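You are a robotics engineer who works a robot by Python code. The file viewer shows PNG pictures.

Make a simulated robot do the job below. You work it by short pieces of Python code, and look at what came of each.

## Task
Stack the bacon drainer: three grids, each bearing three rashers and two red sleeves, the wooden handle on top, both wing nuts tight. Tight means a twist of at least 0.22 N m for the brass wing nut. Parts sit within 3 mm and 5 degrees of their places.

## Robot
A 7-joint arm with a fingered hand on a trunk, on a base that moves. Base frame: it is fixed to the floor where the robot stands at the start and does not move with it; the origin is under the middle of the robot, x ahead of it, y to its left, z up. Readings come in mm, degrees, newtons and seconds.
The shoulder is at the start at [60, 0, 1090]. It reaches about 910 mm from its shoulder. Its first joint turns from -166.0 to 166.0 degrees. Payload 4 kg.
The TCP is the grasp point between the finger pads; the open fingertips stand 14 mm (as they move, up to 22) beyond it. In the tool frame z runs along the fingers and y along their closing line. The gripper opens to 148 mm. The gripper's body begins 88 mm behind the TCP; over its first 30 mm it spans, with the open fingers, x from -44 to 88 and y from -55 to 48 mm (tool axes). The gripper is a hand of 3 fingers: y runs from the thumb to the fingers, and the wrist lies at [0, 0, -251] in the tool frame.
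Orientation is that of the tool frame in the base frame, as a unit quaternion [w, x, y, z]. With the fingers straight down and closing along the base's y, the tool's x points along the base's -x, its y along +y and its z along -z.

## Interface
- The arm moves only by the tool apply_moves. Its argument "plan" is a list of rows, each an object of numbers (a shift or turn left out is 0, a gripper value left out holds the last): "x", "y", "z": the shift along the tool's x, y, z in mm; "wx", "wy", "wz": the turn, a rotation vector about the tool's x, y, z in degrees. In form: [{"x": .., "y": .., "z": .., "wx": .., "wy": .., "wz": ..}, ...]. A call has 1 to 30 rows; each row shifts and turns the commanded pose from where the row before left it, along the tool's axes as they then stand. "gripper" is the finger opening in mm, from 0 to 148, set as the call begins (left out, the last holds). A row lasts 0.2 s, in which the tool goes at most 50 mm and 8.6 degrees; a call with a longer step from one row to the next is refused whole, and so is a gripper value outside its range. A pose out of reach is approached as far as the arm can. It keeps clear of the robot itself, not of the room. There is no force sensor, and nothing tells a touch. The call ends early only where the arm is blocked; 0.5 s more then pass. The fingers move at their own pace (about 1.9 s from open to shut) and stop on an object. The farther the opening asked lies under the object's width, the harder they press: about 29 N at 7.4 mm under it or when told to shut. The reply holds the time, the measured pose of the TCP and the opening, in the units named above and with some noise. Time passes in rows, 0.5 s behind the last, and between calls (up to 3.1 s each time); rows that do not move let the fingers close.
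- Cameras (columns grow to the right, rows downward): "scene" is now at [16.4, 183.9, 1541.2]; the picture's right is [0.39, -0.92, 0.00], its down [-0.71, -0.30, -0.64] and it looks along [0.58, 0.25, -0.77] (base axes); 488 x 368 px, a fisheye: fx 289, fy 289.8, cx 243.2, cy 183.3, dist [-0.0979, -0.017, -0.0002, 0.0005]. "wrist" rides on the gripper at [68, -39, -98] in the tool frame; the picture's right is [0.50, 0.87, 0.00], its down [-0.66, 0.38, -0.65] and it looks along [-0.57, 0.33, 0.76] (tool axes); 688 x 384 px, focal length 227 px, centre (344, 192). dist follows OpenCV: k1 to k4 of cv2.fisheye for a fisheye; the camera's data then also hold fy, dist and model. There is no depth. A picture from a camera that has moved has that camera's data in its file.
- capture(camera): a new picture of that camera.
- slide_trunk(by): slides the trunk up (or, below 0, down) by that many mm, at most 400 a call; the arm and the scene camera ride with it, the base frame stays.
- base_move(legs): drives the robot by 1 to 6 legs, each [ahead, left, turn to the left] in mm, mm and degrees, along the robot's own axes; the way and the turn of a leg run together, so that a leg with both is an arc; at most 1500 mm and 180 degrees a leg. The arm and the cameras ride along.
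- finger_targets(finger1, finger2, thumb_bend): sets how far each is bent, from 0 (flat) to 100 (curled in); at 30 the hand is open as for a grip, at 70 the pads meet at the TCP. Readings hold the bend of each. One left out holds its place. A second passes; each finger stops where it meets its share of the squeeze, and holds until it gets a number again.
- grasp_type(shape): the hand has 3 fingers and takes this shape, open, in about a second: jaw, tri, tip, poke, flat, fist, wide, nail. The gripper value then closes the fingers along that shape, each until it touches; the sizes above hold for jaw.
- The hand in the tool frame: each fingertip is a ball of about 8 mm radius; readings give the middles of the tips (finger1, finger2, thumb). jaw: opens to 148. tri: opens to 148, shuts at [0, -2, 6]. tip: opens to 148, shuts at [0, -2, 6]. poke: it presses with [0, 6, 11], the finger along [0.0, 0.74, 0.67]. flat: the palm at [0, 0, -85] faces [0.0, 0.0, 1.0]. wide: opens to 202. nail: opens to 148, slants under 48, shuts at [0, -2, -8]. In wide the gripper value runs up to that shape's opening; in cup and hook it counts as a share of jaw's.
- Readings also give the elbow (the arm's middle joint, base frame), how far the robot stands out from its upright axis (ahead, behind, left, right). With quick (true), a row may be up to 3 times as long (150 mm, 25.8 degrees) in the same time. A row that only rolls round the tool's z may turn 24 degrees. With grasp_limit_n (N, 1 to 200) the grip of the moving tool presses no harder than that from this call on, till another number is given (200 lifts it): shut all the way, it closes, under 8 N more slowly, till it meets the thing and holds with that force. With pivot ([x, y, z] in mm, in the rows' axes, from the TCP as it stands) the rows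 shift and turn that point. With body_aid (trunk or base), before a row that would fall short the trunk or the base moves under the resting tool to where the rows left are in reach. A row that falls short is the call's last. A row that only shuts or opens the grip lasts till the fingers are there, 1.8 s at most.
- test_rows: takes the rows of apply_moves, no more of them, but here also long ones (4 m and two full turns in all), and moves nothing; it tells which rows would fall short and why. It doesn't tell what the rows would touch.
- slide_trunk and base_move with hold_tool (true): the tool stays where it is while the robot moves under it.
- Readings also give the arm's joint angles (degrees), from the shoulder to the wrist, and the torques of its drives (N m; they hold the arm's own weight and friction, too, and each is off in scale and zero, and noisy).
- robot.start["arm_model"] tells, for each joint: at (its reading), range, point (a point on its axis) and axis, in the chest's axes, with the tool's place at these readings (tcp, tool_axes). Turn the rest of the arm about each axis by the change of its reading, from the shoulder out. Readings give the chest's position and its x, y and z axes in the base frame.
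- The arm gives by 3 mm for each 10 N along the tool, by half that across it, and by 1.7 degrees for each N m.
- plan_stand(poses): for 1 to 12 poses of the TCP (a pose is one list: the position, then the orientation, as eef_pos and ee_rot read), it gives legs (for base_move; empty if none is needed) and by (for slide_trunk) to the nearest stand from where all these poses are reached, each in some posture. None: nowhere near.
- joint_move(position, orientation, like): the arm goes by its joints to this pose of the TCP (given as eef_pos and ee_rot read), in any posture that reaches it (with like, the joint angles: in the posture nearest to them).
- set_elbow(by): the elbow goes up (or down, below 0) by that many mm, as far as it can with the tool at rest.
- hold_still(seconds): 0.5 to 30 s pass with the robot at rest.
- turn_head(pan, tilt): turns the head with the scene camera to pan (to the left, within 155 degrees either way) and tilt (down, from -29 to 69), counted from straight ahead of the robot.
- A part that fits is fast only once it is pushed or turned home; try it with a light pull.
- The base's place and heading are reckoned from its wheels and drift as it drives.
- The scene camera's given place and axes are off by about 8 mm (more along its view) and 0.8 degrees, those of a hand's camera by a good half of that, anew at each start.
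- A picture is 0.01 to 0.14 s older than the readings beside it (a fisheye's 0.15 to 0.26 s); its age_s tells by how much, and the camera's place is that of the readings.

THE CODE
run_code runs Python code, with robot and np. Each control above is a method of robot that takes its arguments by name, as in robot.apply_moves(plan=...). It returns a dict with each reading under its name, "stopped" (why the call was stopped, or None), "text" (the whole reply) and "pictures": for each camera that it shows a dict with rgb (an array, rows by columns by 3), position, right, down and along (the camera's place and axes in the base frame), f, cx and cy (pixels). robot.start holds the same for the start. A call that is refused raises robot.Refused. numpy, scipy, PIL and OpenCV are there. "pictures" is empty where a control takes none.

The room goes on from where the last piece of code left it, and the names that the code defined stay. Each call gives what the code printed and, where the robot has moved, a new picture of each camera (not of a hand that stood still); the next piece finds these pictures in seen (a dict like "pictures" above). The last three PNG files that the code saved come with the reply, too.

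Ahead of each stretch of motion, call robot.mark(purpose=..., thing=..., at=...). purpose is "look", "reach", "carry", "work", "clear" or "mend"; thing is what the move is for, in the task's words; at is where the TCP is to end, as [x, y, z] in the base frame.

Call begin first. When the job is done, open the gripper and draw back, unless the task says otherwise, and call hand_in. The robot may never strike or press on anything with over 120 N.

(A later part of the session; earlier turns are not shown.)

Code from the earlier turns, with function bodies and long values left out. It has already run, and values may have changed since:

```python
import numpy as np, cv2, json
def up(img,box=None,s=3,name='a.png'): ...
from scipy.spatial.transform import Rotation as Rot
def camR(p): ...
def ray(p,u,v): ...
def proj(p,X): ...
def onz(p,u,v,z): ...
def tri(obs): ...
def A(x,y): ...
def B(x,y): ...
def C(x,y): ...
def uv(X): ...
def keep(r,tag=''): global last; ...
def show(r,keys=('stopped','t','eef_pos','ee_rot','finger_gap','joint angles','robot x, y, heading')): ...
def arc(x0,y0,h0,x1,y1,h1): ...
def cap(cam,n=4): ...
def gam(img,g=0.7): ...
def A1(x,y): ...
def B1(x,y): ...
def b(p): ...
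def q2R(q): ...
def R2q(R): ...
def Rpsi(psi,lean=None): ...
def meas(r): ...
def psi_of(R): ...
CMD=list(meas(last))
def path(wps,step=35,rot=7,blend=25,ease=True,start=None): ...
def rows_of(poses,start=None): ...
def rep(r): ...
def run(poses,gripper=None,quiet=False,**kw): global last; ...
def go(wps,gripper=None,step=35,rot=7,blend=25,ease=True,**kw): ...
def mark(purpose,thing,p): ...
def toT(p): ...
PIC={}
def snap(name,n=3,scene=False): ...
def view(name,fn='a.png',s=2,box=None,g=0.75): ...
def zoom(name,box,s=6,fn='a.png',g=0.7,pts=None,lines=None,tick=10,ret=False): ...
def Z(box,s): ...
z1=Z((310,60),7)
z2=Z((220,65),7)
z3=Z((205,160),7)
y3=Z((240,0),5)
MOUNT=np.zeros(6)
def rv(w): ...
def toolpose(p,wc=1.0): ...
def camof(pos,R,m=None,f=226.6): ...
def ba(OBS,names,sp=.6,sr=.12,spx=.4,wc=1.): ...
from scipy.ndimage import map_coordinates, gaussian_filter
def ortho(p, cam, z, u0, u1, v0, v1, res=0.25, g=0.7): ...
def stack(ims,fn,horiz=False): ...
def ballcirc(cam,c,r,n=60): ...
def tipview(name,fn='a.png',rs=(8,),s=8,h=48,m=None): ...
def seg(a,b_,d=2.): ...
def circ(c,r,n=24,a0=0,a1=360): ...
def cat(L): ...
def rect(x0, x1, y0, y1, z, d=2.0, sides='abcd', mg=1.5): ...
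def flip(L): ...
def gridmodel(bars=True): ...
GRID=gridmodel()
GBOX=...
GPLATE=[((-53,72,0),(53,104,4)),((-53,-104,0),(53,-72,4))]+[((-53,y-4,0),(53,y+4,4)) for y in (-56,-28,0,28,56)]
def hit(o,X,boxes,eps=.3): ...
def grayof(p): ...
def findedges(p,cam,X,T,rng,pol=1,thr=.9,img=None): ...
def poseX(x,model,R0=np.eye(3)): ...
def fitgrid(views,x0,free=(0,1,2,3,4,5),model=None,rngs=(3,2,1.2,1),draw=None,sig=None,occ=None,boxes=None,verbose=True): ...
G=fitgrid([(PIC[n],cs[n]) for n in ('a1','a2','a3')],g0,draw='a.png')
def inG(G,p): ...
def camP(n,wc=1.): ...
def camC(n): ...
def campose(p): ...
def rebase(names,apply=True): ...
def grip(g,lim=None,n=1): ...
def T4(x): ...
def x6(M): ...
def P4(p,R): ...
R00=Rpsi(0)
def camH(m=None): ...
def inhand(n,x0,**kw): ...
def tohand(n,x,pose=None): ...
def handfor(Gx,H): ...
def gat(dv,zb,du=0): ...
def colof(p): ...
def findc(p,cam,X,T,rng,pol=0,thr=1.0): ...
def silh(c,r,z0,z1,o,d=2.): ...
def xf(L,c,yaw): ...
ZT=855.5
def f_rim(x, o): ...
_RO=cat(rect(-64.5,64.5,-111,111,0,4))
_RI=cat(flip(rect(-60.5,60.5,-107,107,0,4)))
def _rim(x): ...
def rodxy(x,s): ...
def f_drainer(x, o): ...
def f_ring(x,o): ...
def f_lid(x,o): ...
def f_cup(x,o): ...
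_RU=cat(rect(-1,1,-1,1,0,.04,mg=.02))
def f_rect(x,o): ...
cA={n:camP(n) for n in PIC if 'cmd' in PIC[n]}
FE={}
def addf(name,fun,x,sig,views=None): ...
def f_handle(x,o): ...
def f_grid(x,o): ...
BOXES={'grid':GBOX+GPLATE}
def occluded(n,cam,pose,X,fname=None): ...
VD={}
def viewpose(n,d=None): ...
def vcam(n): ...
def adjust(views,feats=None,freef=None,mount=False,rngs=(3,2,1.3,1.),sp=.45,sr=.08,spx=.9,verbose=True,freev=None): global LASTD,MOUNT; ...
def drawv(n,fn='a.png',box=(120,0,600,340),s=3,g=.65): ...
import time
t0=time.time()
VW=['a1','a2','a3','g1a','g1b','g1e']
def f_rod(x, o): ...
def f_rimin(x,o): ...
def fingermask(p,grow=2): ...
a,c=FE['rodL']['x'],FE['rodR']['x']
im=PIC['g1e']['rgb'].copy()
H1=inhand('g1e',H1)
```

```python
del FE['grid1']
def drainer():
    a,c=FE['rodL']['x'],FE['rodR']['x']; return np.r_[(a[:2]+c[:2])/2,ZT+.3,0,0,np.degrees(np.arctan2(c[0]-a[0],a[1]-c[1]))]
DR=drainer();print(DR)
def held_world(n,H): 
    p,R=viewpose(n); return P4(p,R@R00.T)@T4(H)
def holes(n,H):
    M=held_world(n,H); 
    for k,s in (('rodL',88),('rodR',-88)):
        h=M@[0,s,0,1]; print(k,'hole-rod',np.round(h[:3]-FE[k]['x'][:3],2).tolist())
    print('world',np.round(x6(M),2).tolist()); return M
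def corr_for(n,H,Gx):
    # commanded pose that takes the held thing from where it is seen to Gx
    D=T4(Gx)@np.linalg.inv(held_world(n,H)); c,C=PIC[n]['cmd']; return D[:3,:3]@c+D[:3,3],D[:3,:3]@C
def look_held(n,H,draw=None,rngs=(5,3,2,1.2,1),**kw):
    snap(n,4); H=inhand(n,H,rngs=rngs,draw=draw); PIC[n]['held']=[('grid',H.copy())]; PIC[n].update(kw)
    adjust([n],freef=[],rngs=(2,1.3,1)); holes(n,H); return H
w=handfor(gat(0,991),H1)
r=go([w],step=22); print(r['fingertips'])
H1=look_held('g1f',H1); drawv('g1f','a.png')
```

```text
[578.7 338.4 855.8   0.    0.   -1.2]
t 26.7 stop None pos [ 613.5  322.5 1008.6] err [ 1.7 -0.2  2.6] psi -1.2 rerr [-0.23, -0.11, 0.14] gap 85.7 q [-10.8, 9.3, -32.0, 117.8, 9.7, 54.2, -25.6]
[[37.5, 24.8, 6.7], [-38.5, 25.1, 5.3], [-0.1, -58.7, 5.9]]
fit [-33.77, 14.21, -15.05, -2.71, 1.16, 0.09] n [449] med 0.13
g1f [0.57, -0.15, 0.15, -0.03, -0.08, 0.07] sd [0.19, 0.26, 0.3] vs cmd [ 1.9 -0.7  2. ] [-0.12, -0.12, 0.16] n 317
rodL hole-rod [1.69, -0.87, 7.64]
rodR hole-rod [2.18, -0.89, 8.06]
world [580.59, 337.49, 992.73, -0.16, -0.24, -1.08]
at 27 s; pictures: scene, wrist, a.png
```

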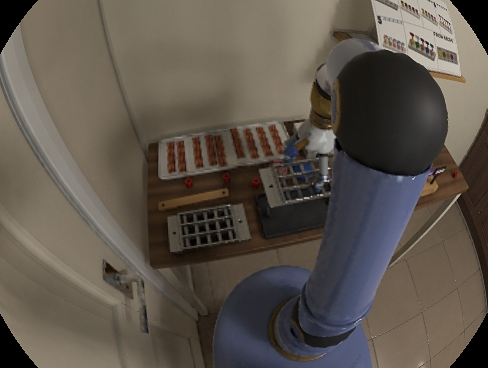

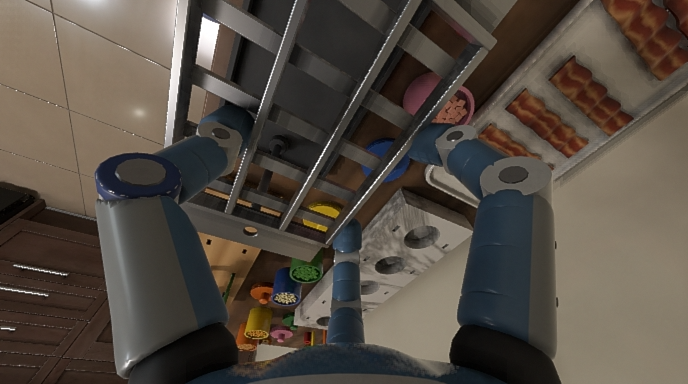

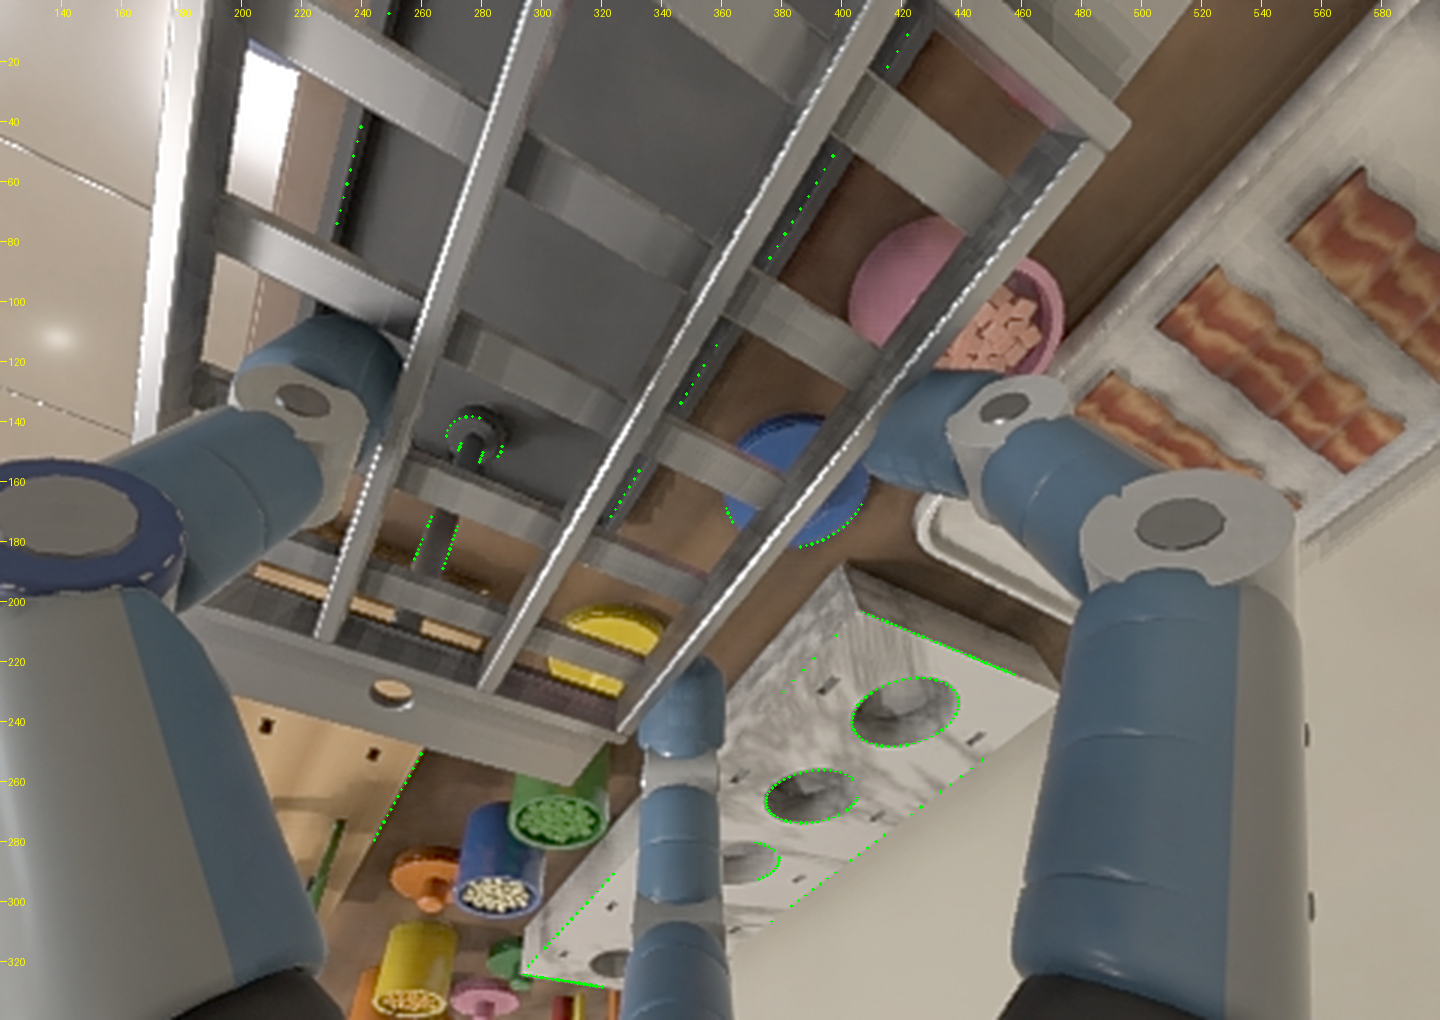

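```python
r=go([corr_for('g1f',H1,gat(0,987))],step=4)
H1=look_held('g1g',H1); drawv('g1g','a.png',(190,110,380,280),7)
```

```text
t 27.6 stop None pos [ 611.2  323.9 1000.2] err [1.4 0.5 0.1] psi -1.7 rerr [0.16, -0.12, -0.17] gap 85.7 q [-10.7, 9.6, -31.9, 118.7, 10.3, 53.4, -25.6]
fit [-33.78, 14.24, -15.04, -2.75, 1.2, 0.1] n [455] med 0.13
g1g [0.21, 0.08, -0.01, -0.0, -0.04, 0.01] sd [0.18, 0.25, 0.27] vs cmd [1.  0.4 1.4] [0.12, -0.21, -0.13] n 299
rodL hole-rod [-0.38, 1.41, 2.01]
rodR hole-rod [-1.22, 1.43, 1.27]
world [577.85, 339.79, 986.52, 0.22, -0.05, -1.52]
at 28 s; pictures: scene, wrist, a.png
```

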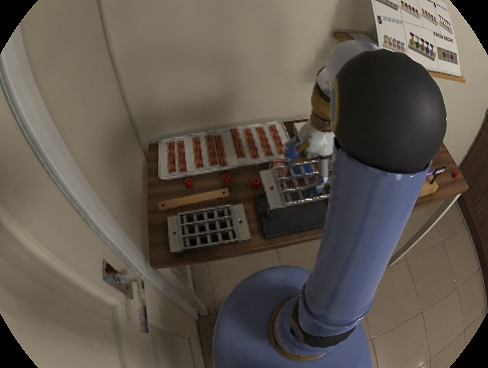

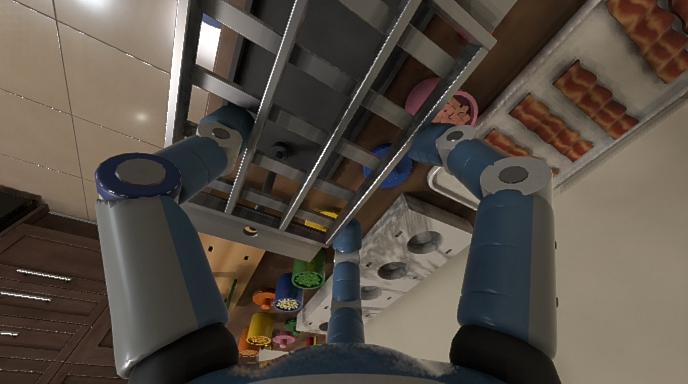

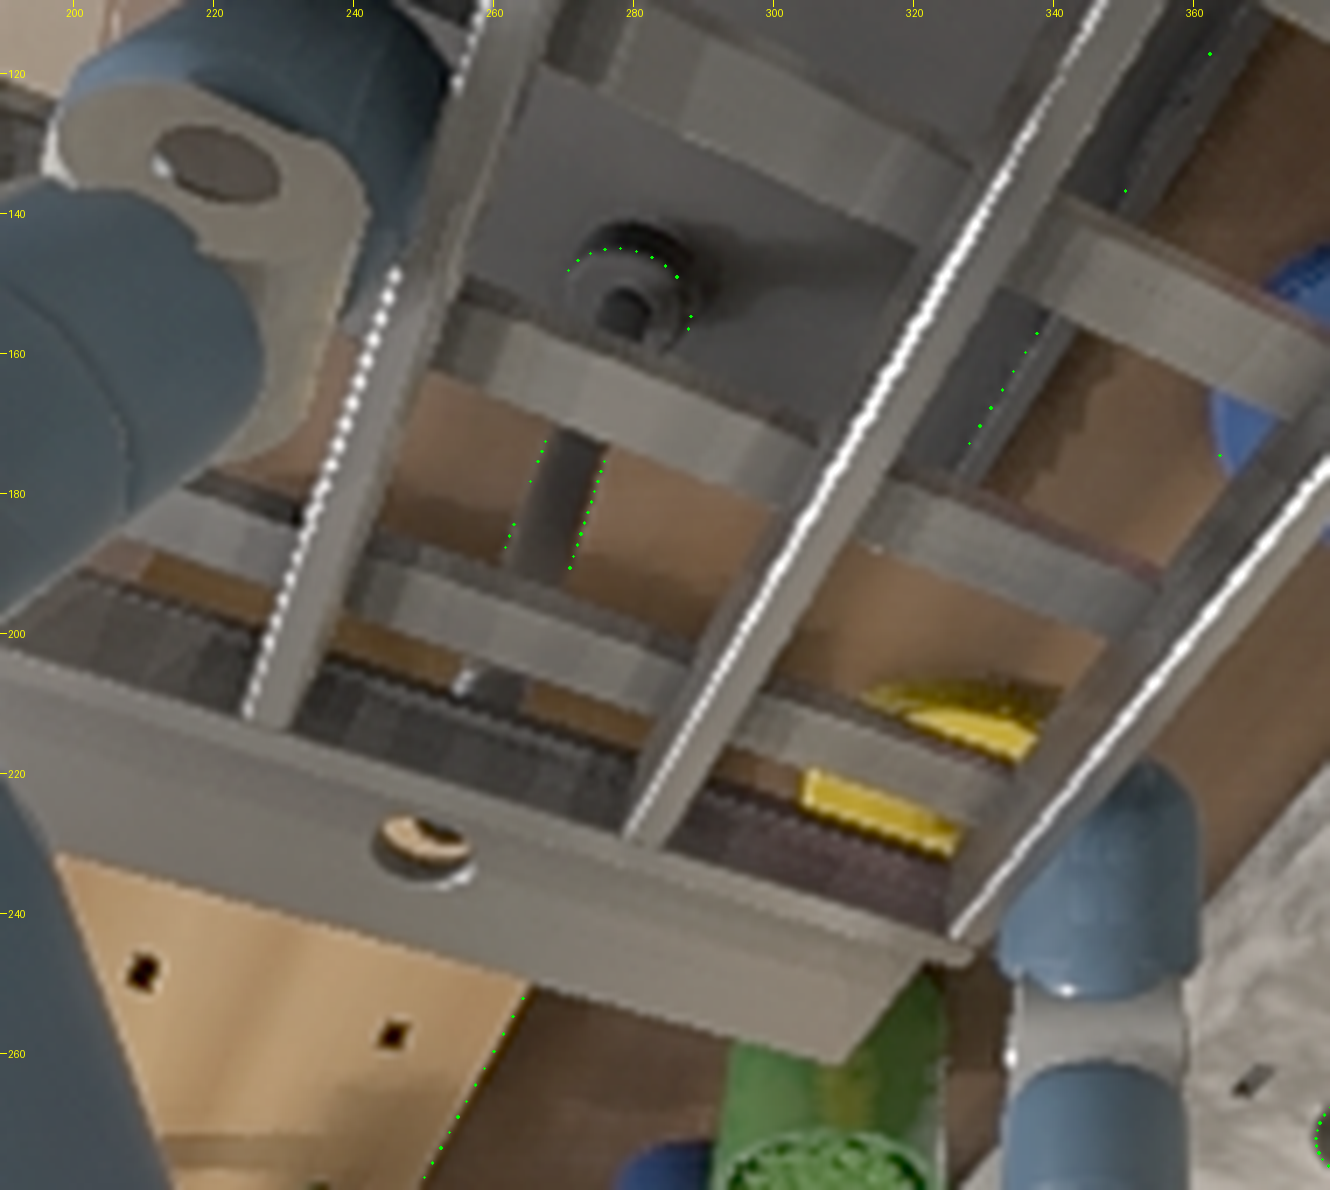

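```python
def corr_gain(n,H,Gx,g,gz=None):
    cur=x6(held_world(n,H)); tgt=cur+g*(np.array(Gx)-cur)
    if gz is not None: tgt[2]=cur[2]+gz*(Gx[2]-cur[2])
    return corr_for(n,H,tgt)
w=corr_gain('g1g',H1,gat(0,986.3),.65);print(w[0]-CMD[0])
r=go([w],step=4)
H1=look_held('g1h',H1); drawv('g1h','a.png',(190,170,330,270),9)
```

```text
[ 0.6 -0.8 -0.1]
t 28.1 stop None pos [ 612.3  323.8 1000.8] err [1.8 1.2 0.8] psi -1.1 rerr [-0.28, -0.13, 0.22] gap 85.7 q [-10.9, 9.6, -31.8, 118.9, 9.8, 53.1, -25.6]
fit [-33.79, 14.23, -15.04, -2.76, 1.19, 0.11] n [455] med 0.13
g1h [-0.29, 0.06, 0.08, -0.07, -0.04, 0.02] sd [0.18, 0.26, 0.28] vs cmd [0.7 0.7 1.1] [-0.21, -0.15, 0.16] n 306
rodL hole-rod [-1.04, 0.49, 0.7]
rodR hole-rod [-0.44, 0.47, 1.47]
world [577.92, 338.85, 985.96, -0.27, 0.04, -1.05]
at 28 s; pictures: scene, wrist, a.png
```

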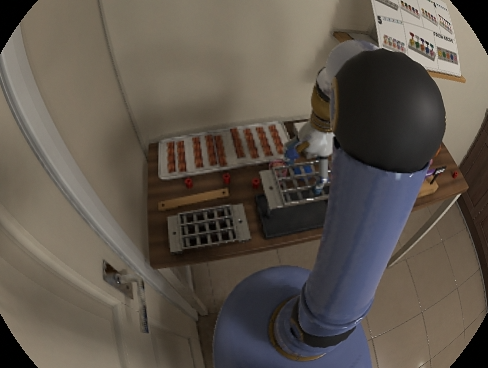

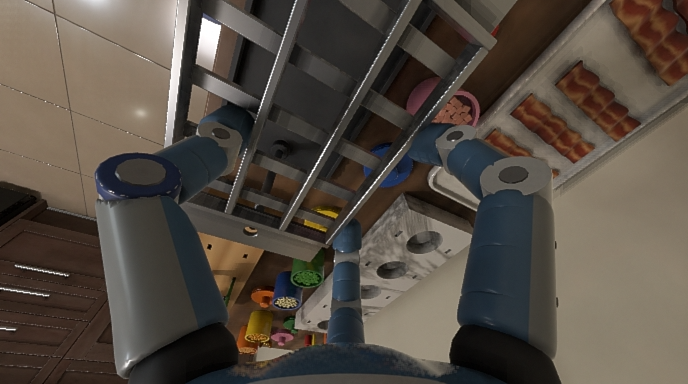

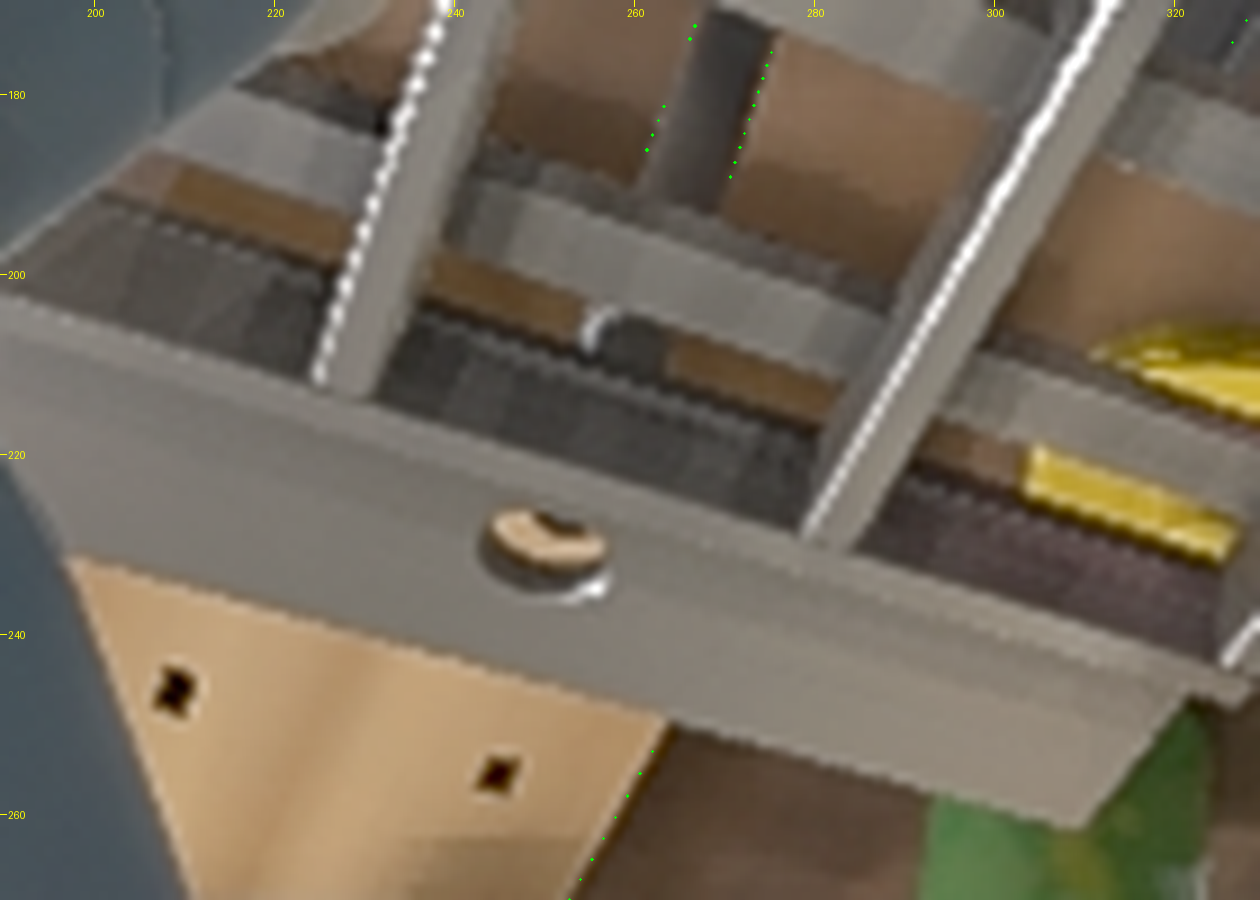

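```python
c=CMD[0]+[.55,-.35,0]
r=run([(c+[0,0,-.3],CMD[1]),(c+[0,0,-2],CMD[1]),(c+[0,0,-4.5],CMD[1])]); print(r['fingertips'])
H1=look_held('g1i',H1); drawv('g1i','a.png',(190,170,330,270),9)
```

```text
t 29.2 stop None pos [611.1 322.1 995.2] err [ 0.1 -0.2 -0.3] psi -1.2 rerr [-0.28, -0.12, 0.12] gap 85.7 q [-10.6, 10.2, -31.8, 119.2, 10.3, 52.2, -26.2]
[[37.5, 24.8, 6.7], [-38.5, 25.1, 5.3], [-0.1, -58.7, 5.9]]
fit [-33.78, 14.21, -15.06, -2.76, 1.18, 0.05] n [459] med 0.13
g1i [0.03, 0.17, 0.1, -0.05, -0.06, 0.03] sd [0.18, 0.26, 0.27] vs cmd [ 0.3 -0.1  0.4] [-0.26, -0.16, 0.14] n 301
rodL hole-rod [-0.72, -0.68, -4.65]
rodR hole-rod [-0.33, -0.69, -3.72]
world [578.14, 337.68, 980.69, -0.32, 0.01, -1.12]
at 29 s; pictures: scene, wrist, a.png
```

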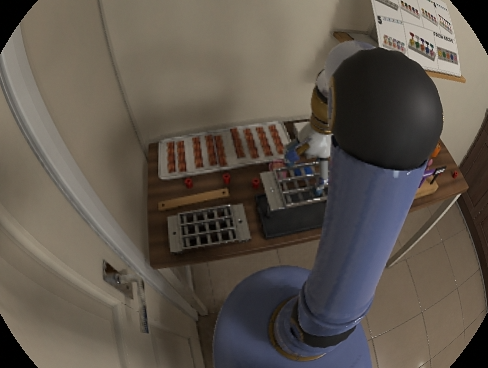

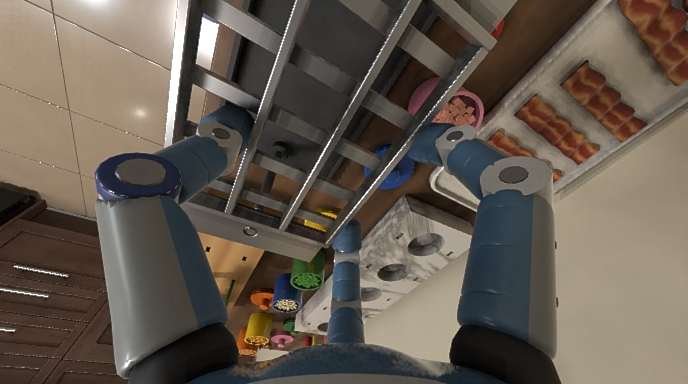

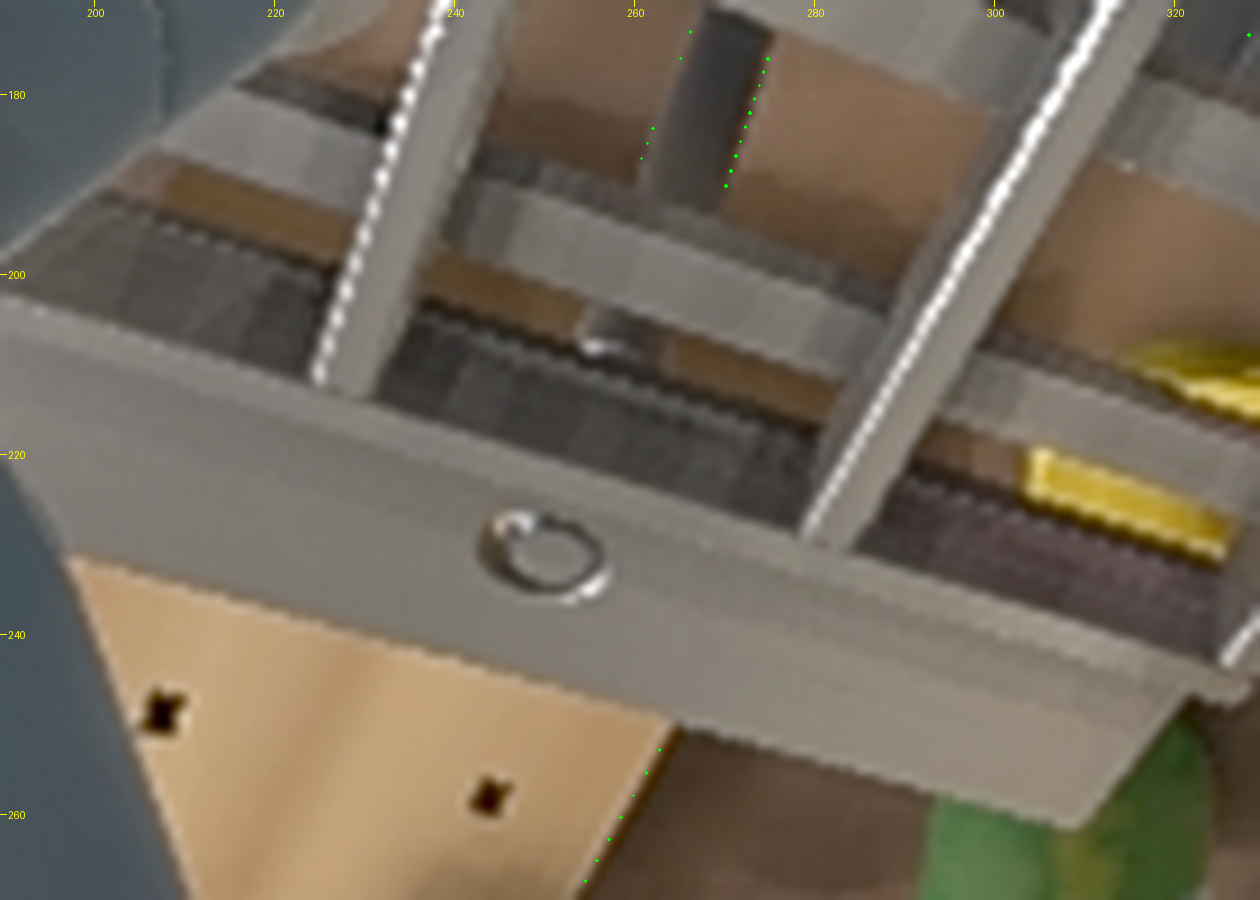

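```python
c=CMD[0]+[.5,.5,0]
r=go([(c+[0,0,-10],None),(c+[0,0,-101.5],None)],step=14,blend=0); print(r['fingertips'])
H1=look_held('g1j',H1); drawv('g1j','a.png')
```

```text
t 31.2 stop None pos [610.6 322.9 895.2] err [-0.9  0.1  1.2] psi -1.1 rerr [-0.18, -0.07, 0.22] gap 86.1 q [-6.2, 23.0, -28.2, 125.1, 23.0, 36.4, -38.1]
[[37.9, 25.3, 5.7], [-39.6, 26.4, 6.1], [-0.1, -59.3, 4.5]]
fit [-33.65, 14.32, -15.24, -2.89, 1.02, -0.06] n [484] med 0.14
g1j [-0.55, -0.51, -0.19, -0.09, 0.01, 0.01] sd [0.12, 0.17, 0.16] vs cmd [-0.7 -1.   0.4] [-0.22, -0.08, 0.15] n 124
rodL hole-rod [-0.92, -0.92, -106.4]
rodR hole-rod [-0.85, -0.93, -105.2]
world [577.77, 337.44, 879.08, -0.41, -0.05, -1.22]
at 31 s; pictures: scene, wrist, a.png
```

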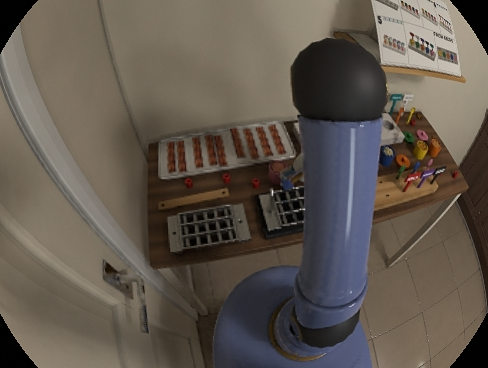

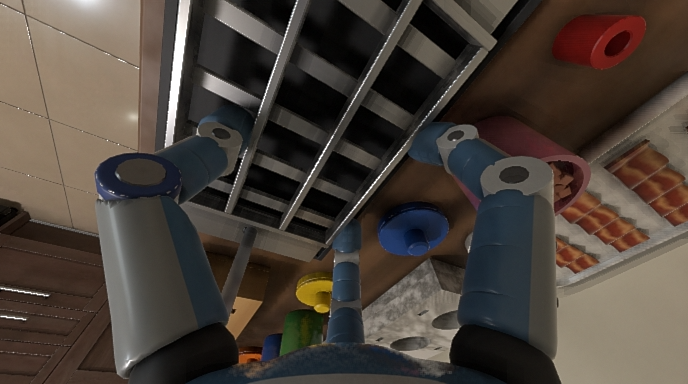

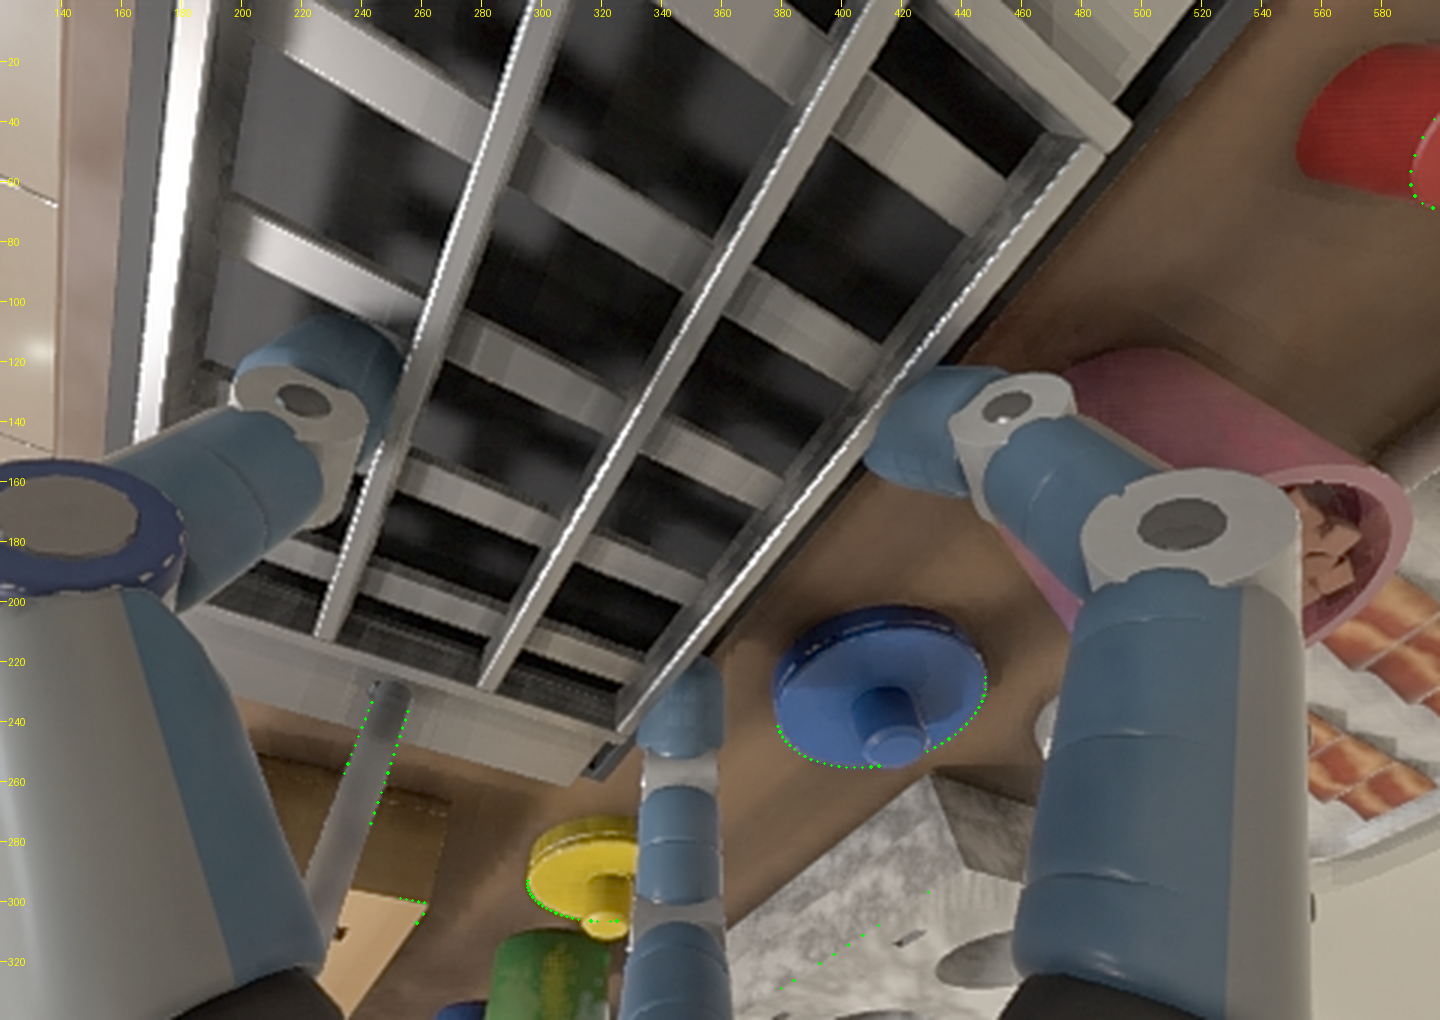

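```python
r=go([(CMD[0]+[.6,.6,-3.4],None)],step=4)
mark('clear','grid',CMD[0]+[0,0,50])
r=grip(112); snap('g1k',3)
Hx=inhand('g1k',H1,rngs=(6,4,3,2,1.2,1)); PIC['g1k']['held']=[('grid',Hx.copy())]; adjust(['g1k'],freef=[],rngs=(2,1.3,1)); holes('g1k',Hx)
stack([ortho(PIC[n],vcam(n),863,760,960,270,730,.3) for n in ('g1e','g1f')],'a.png')
stack([ortho(PIC[n],vcam(n),855.7,880,980,220,800,.4) for n in ('a1','a2','a3','g1e')],'b.png')
zoom('g1a',(330,230,500,345),8,'c.png')
```

```text
t 31.9 stop None pos [612.6 321.2 893.5] err [ 0.5 -2.2  2.9] psi -1.4 rerr [-0.25, -0.38, -0.04] gap 86.2 q [-6.1, 23.1, -28.0, 125.2, 23.2, 35.9, -38.1]
t 33.8 stop None pos [612.3 322.5 892.1] err [ 0.2 -0.9  1.5] psi -1.1 rerr [-0.02, -0.1, 0.22] gap 114.0 q [-5.7, 23.6, -27.8, 124.9, 23.5, 36.2, -38.5]
tips [[54.7, 31.9, 5.9], [-56.8, 34.1, 4.6], [0.0, -63.7, 6.2]] [40.0, 39.0, 39.0]
fit [-34.51, 13.73, -15.82, -2.81, 0.99, -0.27] n [552] med 0.14
g1k [-0.47, -0.08, 0.05, -0.03, 0.0, -0.01] sd [0.12, 0.18, 0.17] vs cmd [-0.1 -0.9  1.2] [-0.01, -0.11, 0.17] n 117
rodL hole-rod [-0.29, -0.72, -109.08]
rodR hole-rod [-0.81, -0.72, -108.79]
world [578.11, 337.65, 875.95, -0.12, -0.11, -1.41]
at 34 s; pictures: scene, wrist, a.png, b.png, c.png
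```

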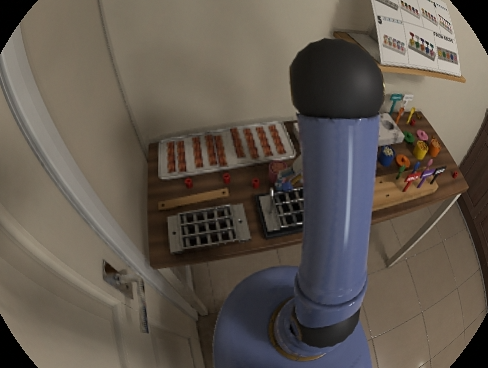

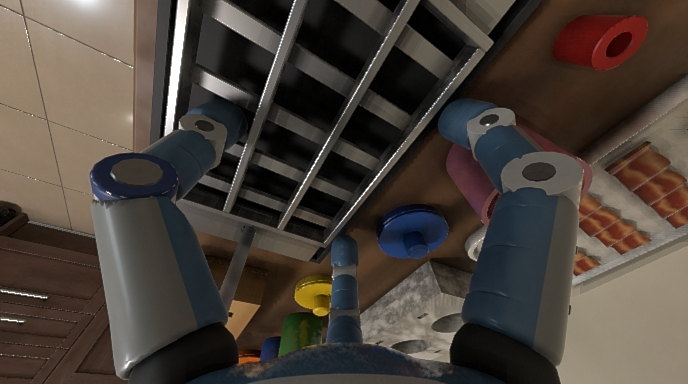

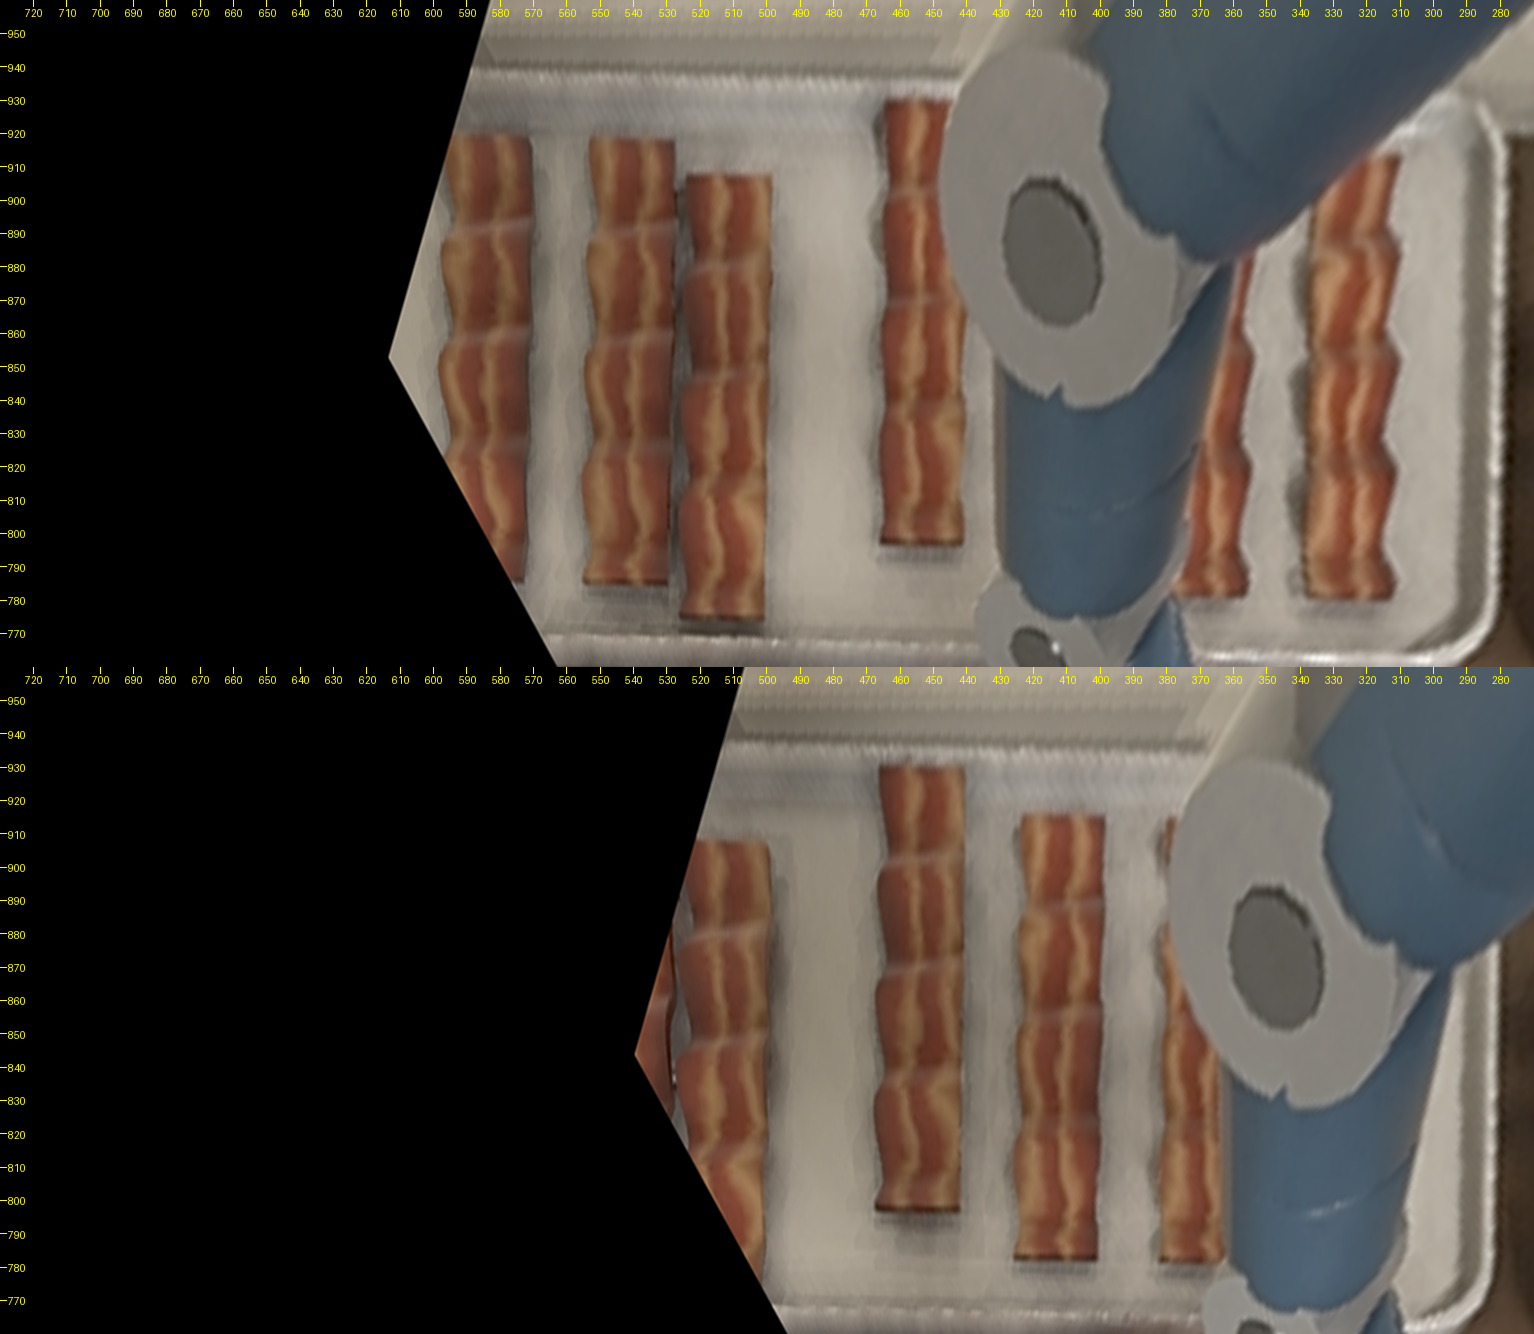

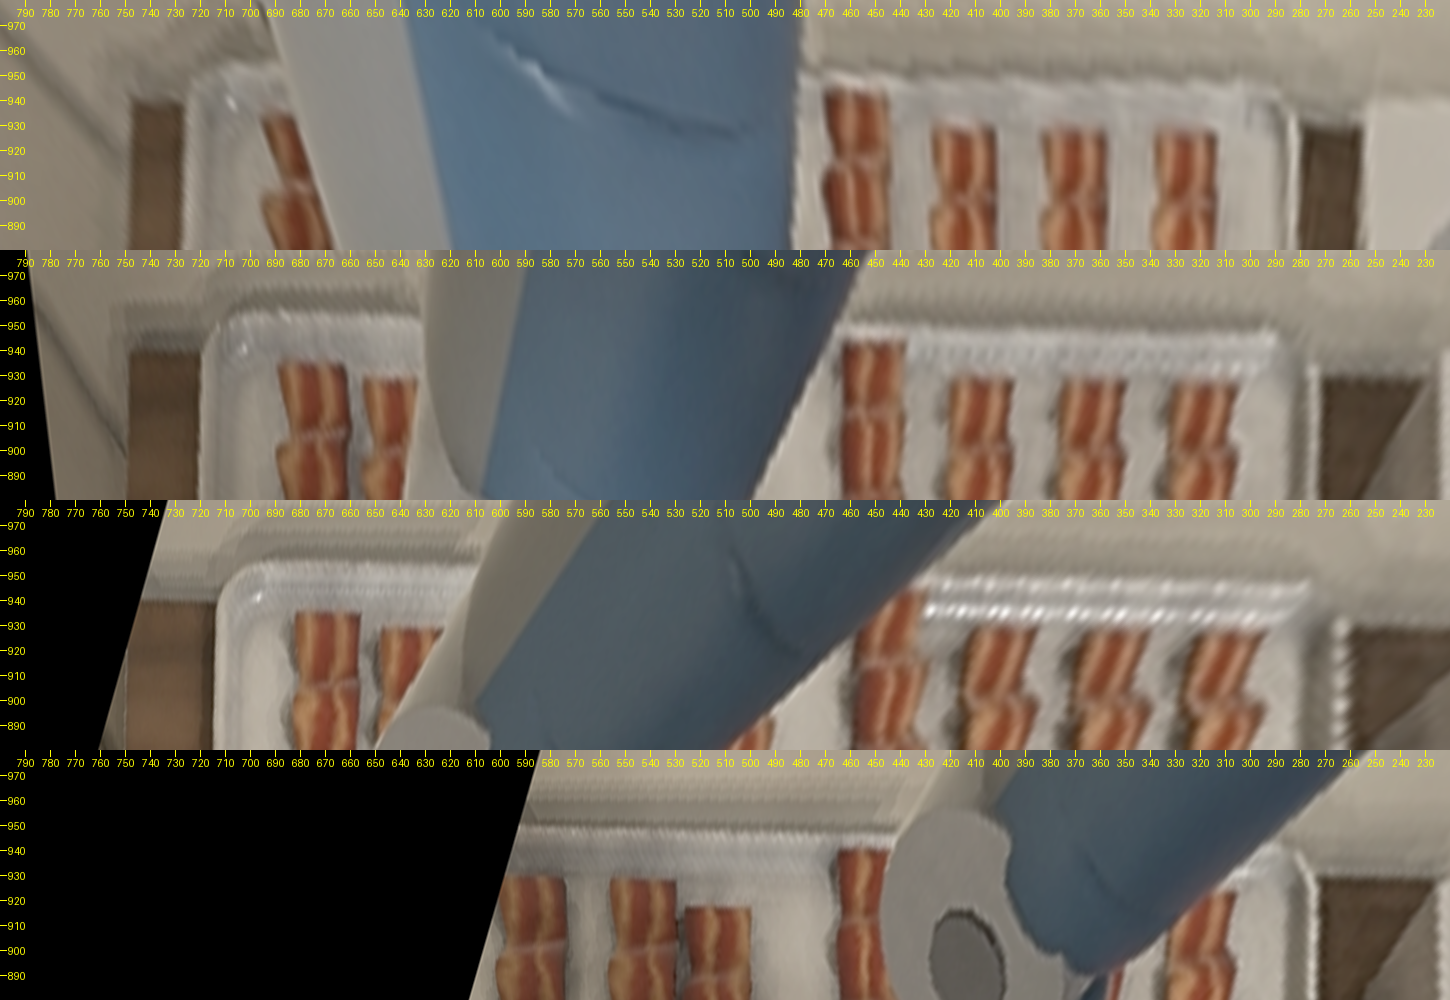

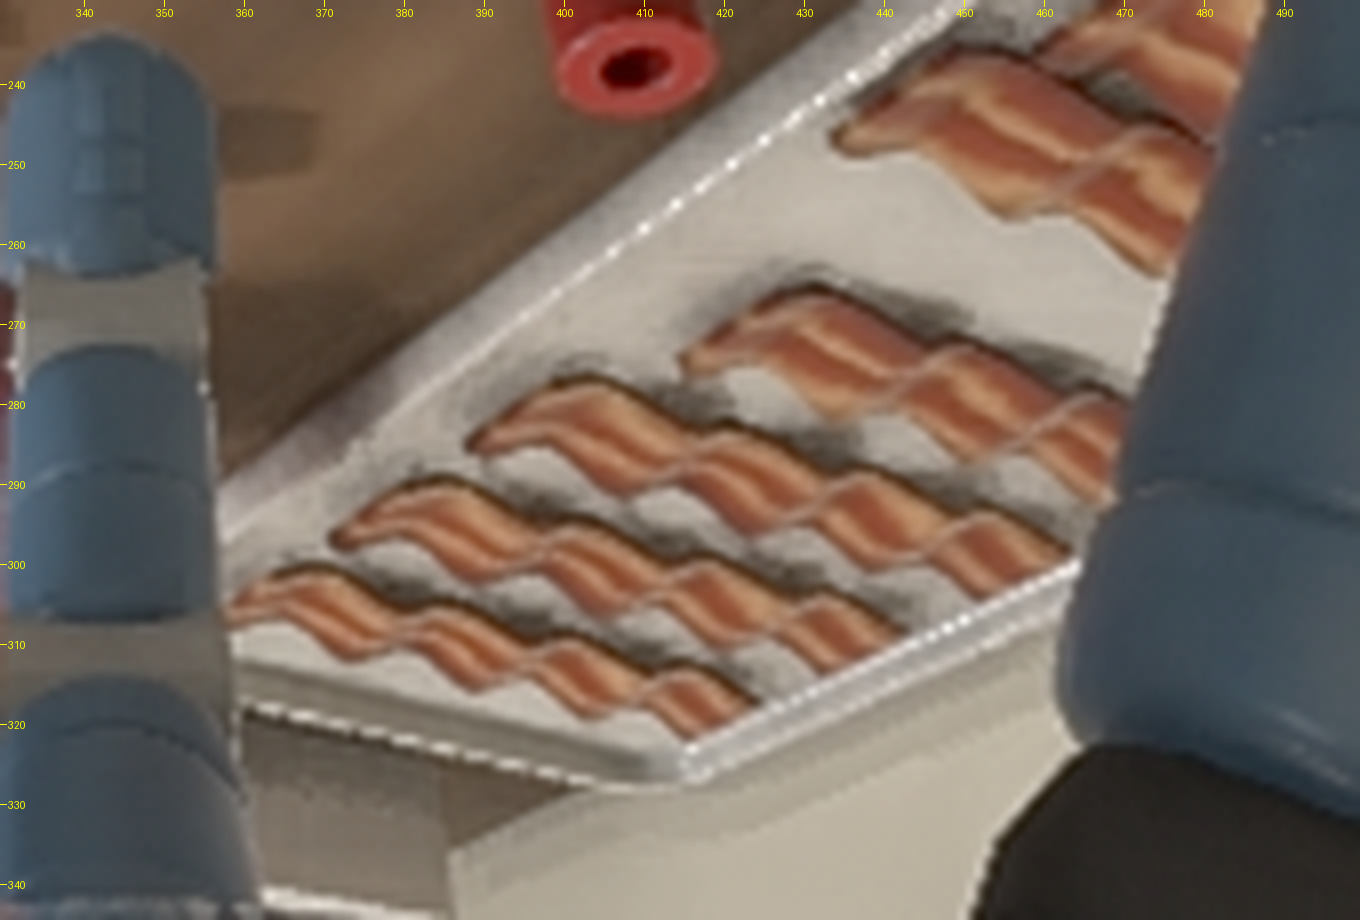

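```python
_findc=findc
def redof(p):
    if 'red' not in p:
        c=p['rgb'].astype(float); p['red']=gaussian_filter(100*(c[...,0]-c[...,1]*.5-c[...,2]*.5)/(c.mean(2)+25),.5); p['red']=np.minimum(p['red'],45)
    return p['red']
def findc(p,cam,X,T,rng,pol=0,thr=1.0):
    if np.isscalar(pol) and pol==2: return findedges(p,cam,X,T,rng,1,2.5,img=redof(p))
    return _findc(p,cam,X,T,rng,pol,thr)
# rasher axes: x along, y across
def rashermodel(L=65,w=12,A=2.2,ph=0):
    s=np.linspace(-1,1,53)[1:-1]*L; k=2*np.pi/32.5; z=A*np.cos(k*s+ph); dz=-A*k*np.sin(k*s+ph); o=np.ones_like(s); ze=A*np.cos(k*L+ph); ze0=A*np.cos(-k*L+ph)
    t=np.c_[o,0*o,dz]; t/=np.linalg.norm(t,axis=1)[:,None]; y=np.linspace(-1,1,12)*(w-1.5); e=np.ones(12)
    return cat([(np.c_[s,-w*o,z],t),(np.c_[s,w*o,z],-t),(np.c_[L*e,y,ze*e],np.c_[0*e,e,0*e]),(np.c_[-L*e,y,ze0*e],np.c_[0*e,-e,0*e])])
def f_rasher(x,o):
    X,T=xf([rashermodel(*x[4:8])],x[:3],x[3]); return X,T,np.ones(len(X),bool),2
RP=[(852,671),(846,637),(849,584),(849,541),(838,512.5),(860.5,454),(846,412),(845.5,369),(844.5,324.5)]
for i,c in enumerate(RP): addf('r%d'%(i+1),f_rasher,[*c,864,-1.2,65,12,2.2,0],[3,3,3,2,1,1,1,.5])
RK=['r%d'%i for i in range(1,10)]
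VR=['a1','a2','a3','g1a','g1b','g1e','g1f','g1j']
adjust(VR,feats=RK,freev=[],rngs=(3,2,1.5,1.2))
drawv('g1a','a.png',(330,100,688,345),4);drawv('g1e','b.png',(380,0,688,240),4)
```

```text
r1 [849.12, 669.54, 864.86, -1.18, 66.64, 12.32, 2.97, 0.21] med 0.24
r2 [845.2, 636.89, 864.56, -0.73, 65.2, 12.22, 3.06, 0.37] med 0.18
r3 [848.54, 582.82, 864.86, -1.05, 65.84, 12.19, 2.23, 0.32] med 0.33
r4 [847.11, 540.42, 864.39, -0.94, 66.26, 12.57, 2.73, 0.37] med 0.22
r5 [839.11, 512.05, 863.63, -1.11, 66.54, 12.48, 1.21, 0.23] med 0.24
r6 [860.85, 453.28, 863.77, -0.55, 66.43, 12.31, 1.44, 0.03] med 0.22
r7 [846.61, 412.04, 863.66, -1.07, 66.67, 12.51, 1.6, 0.36] med 0.24
r8 [843.73, 368.93, 864.86, -1.22, 66.12, 12.47, 2.49, -0.58] med 0.20
r9 [842.76, 326.11, 864.86, -1.34, 65.96, 12.61, 2.58, -0.6] med 0.16
at 34 s; pictures: a.png, b.png
```

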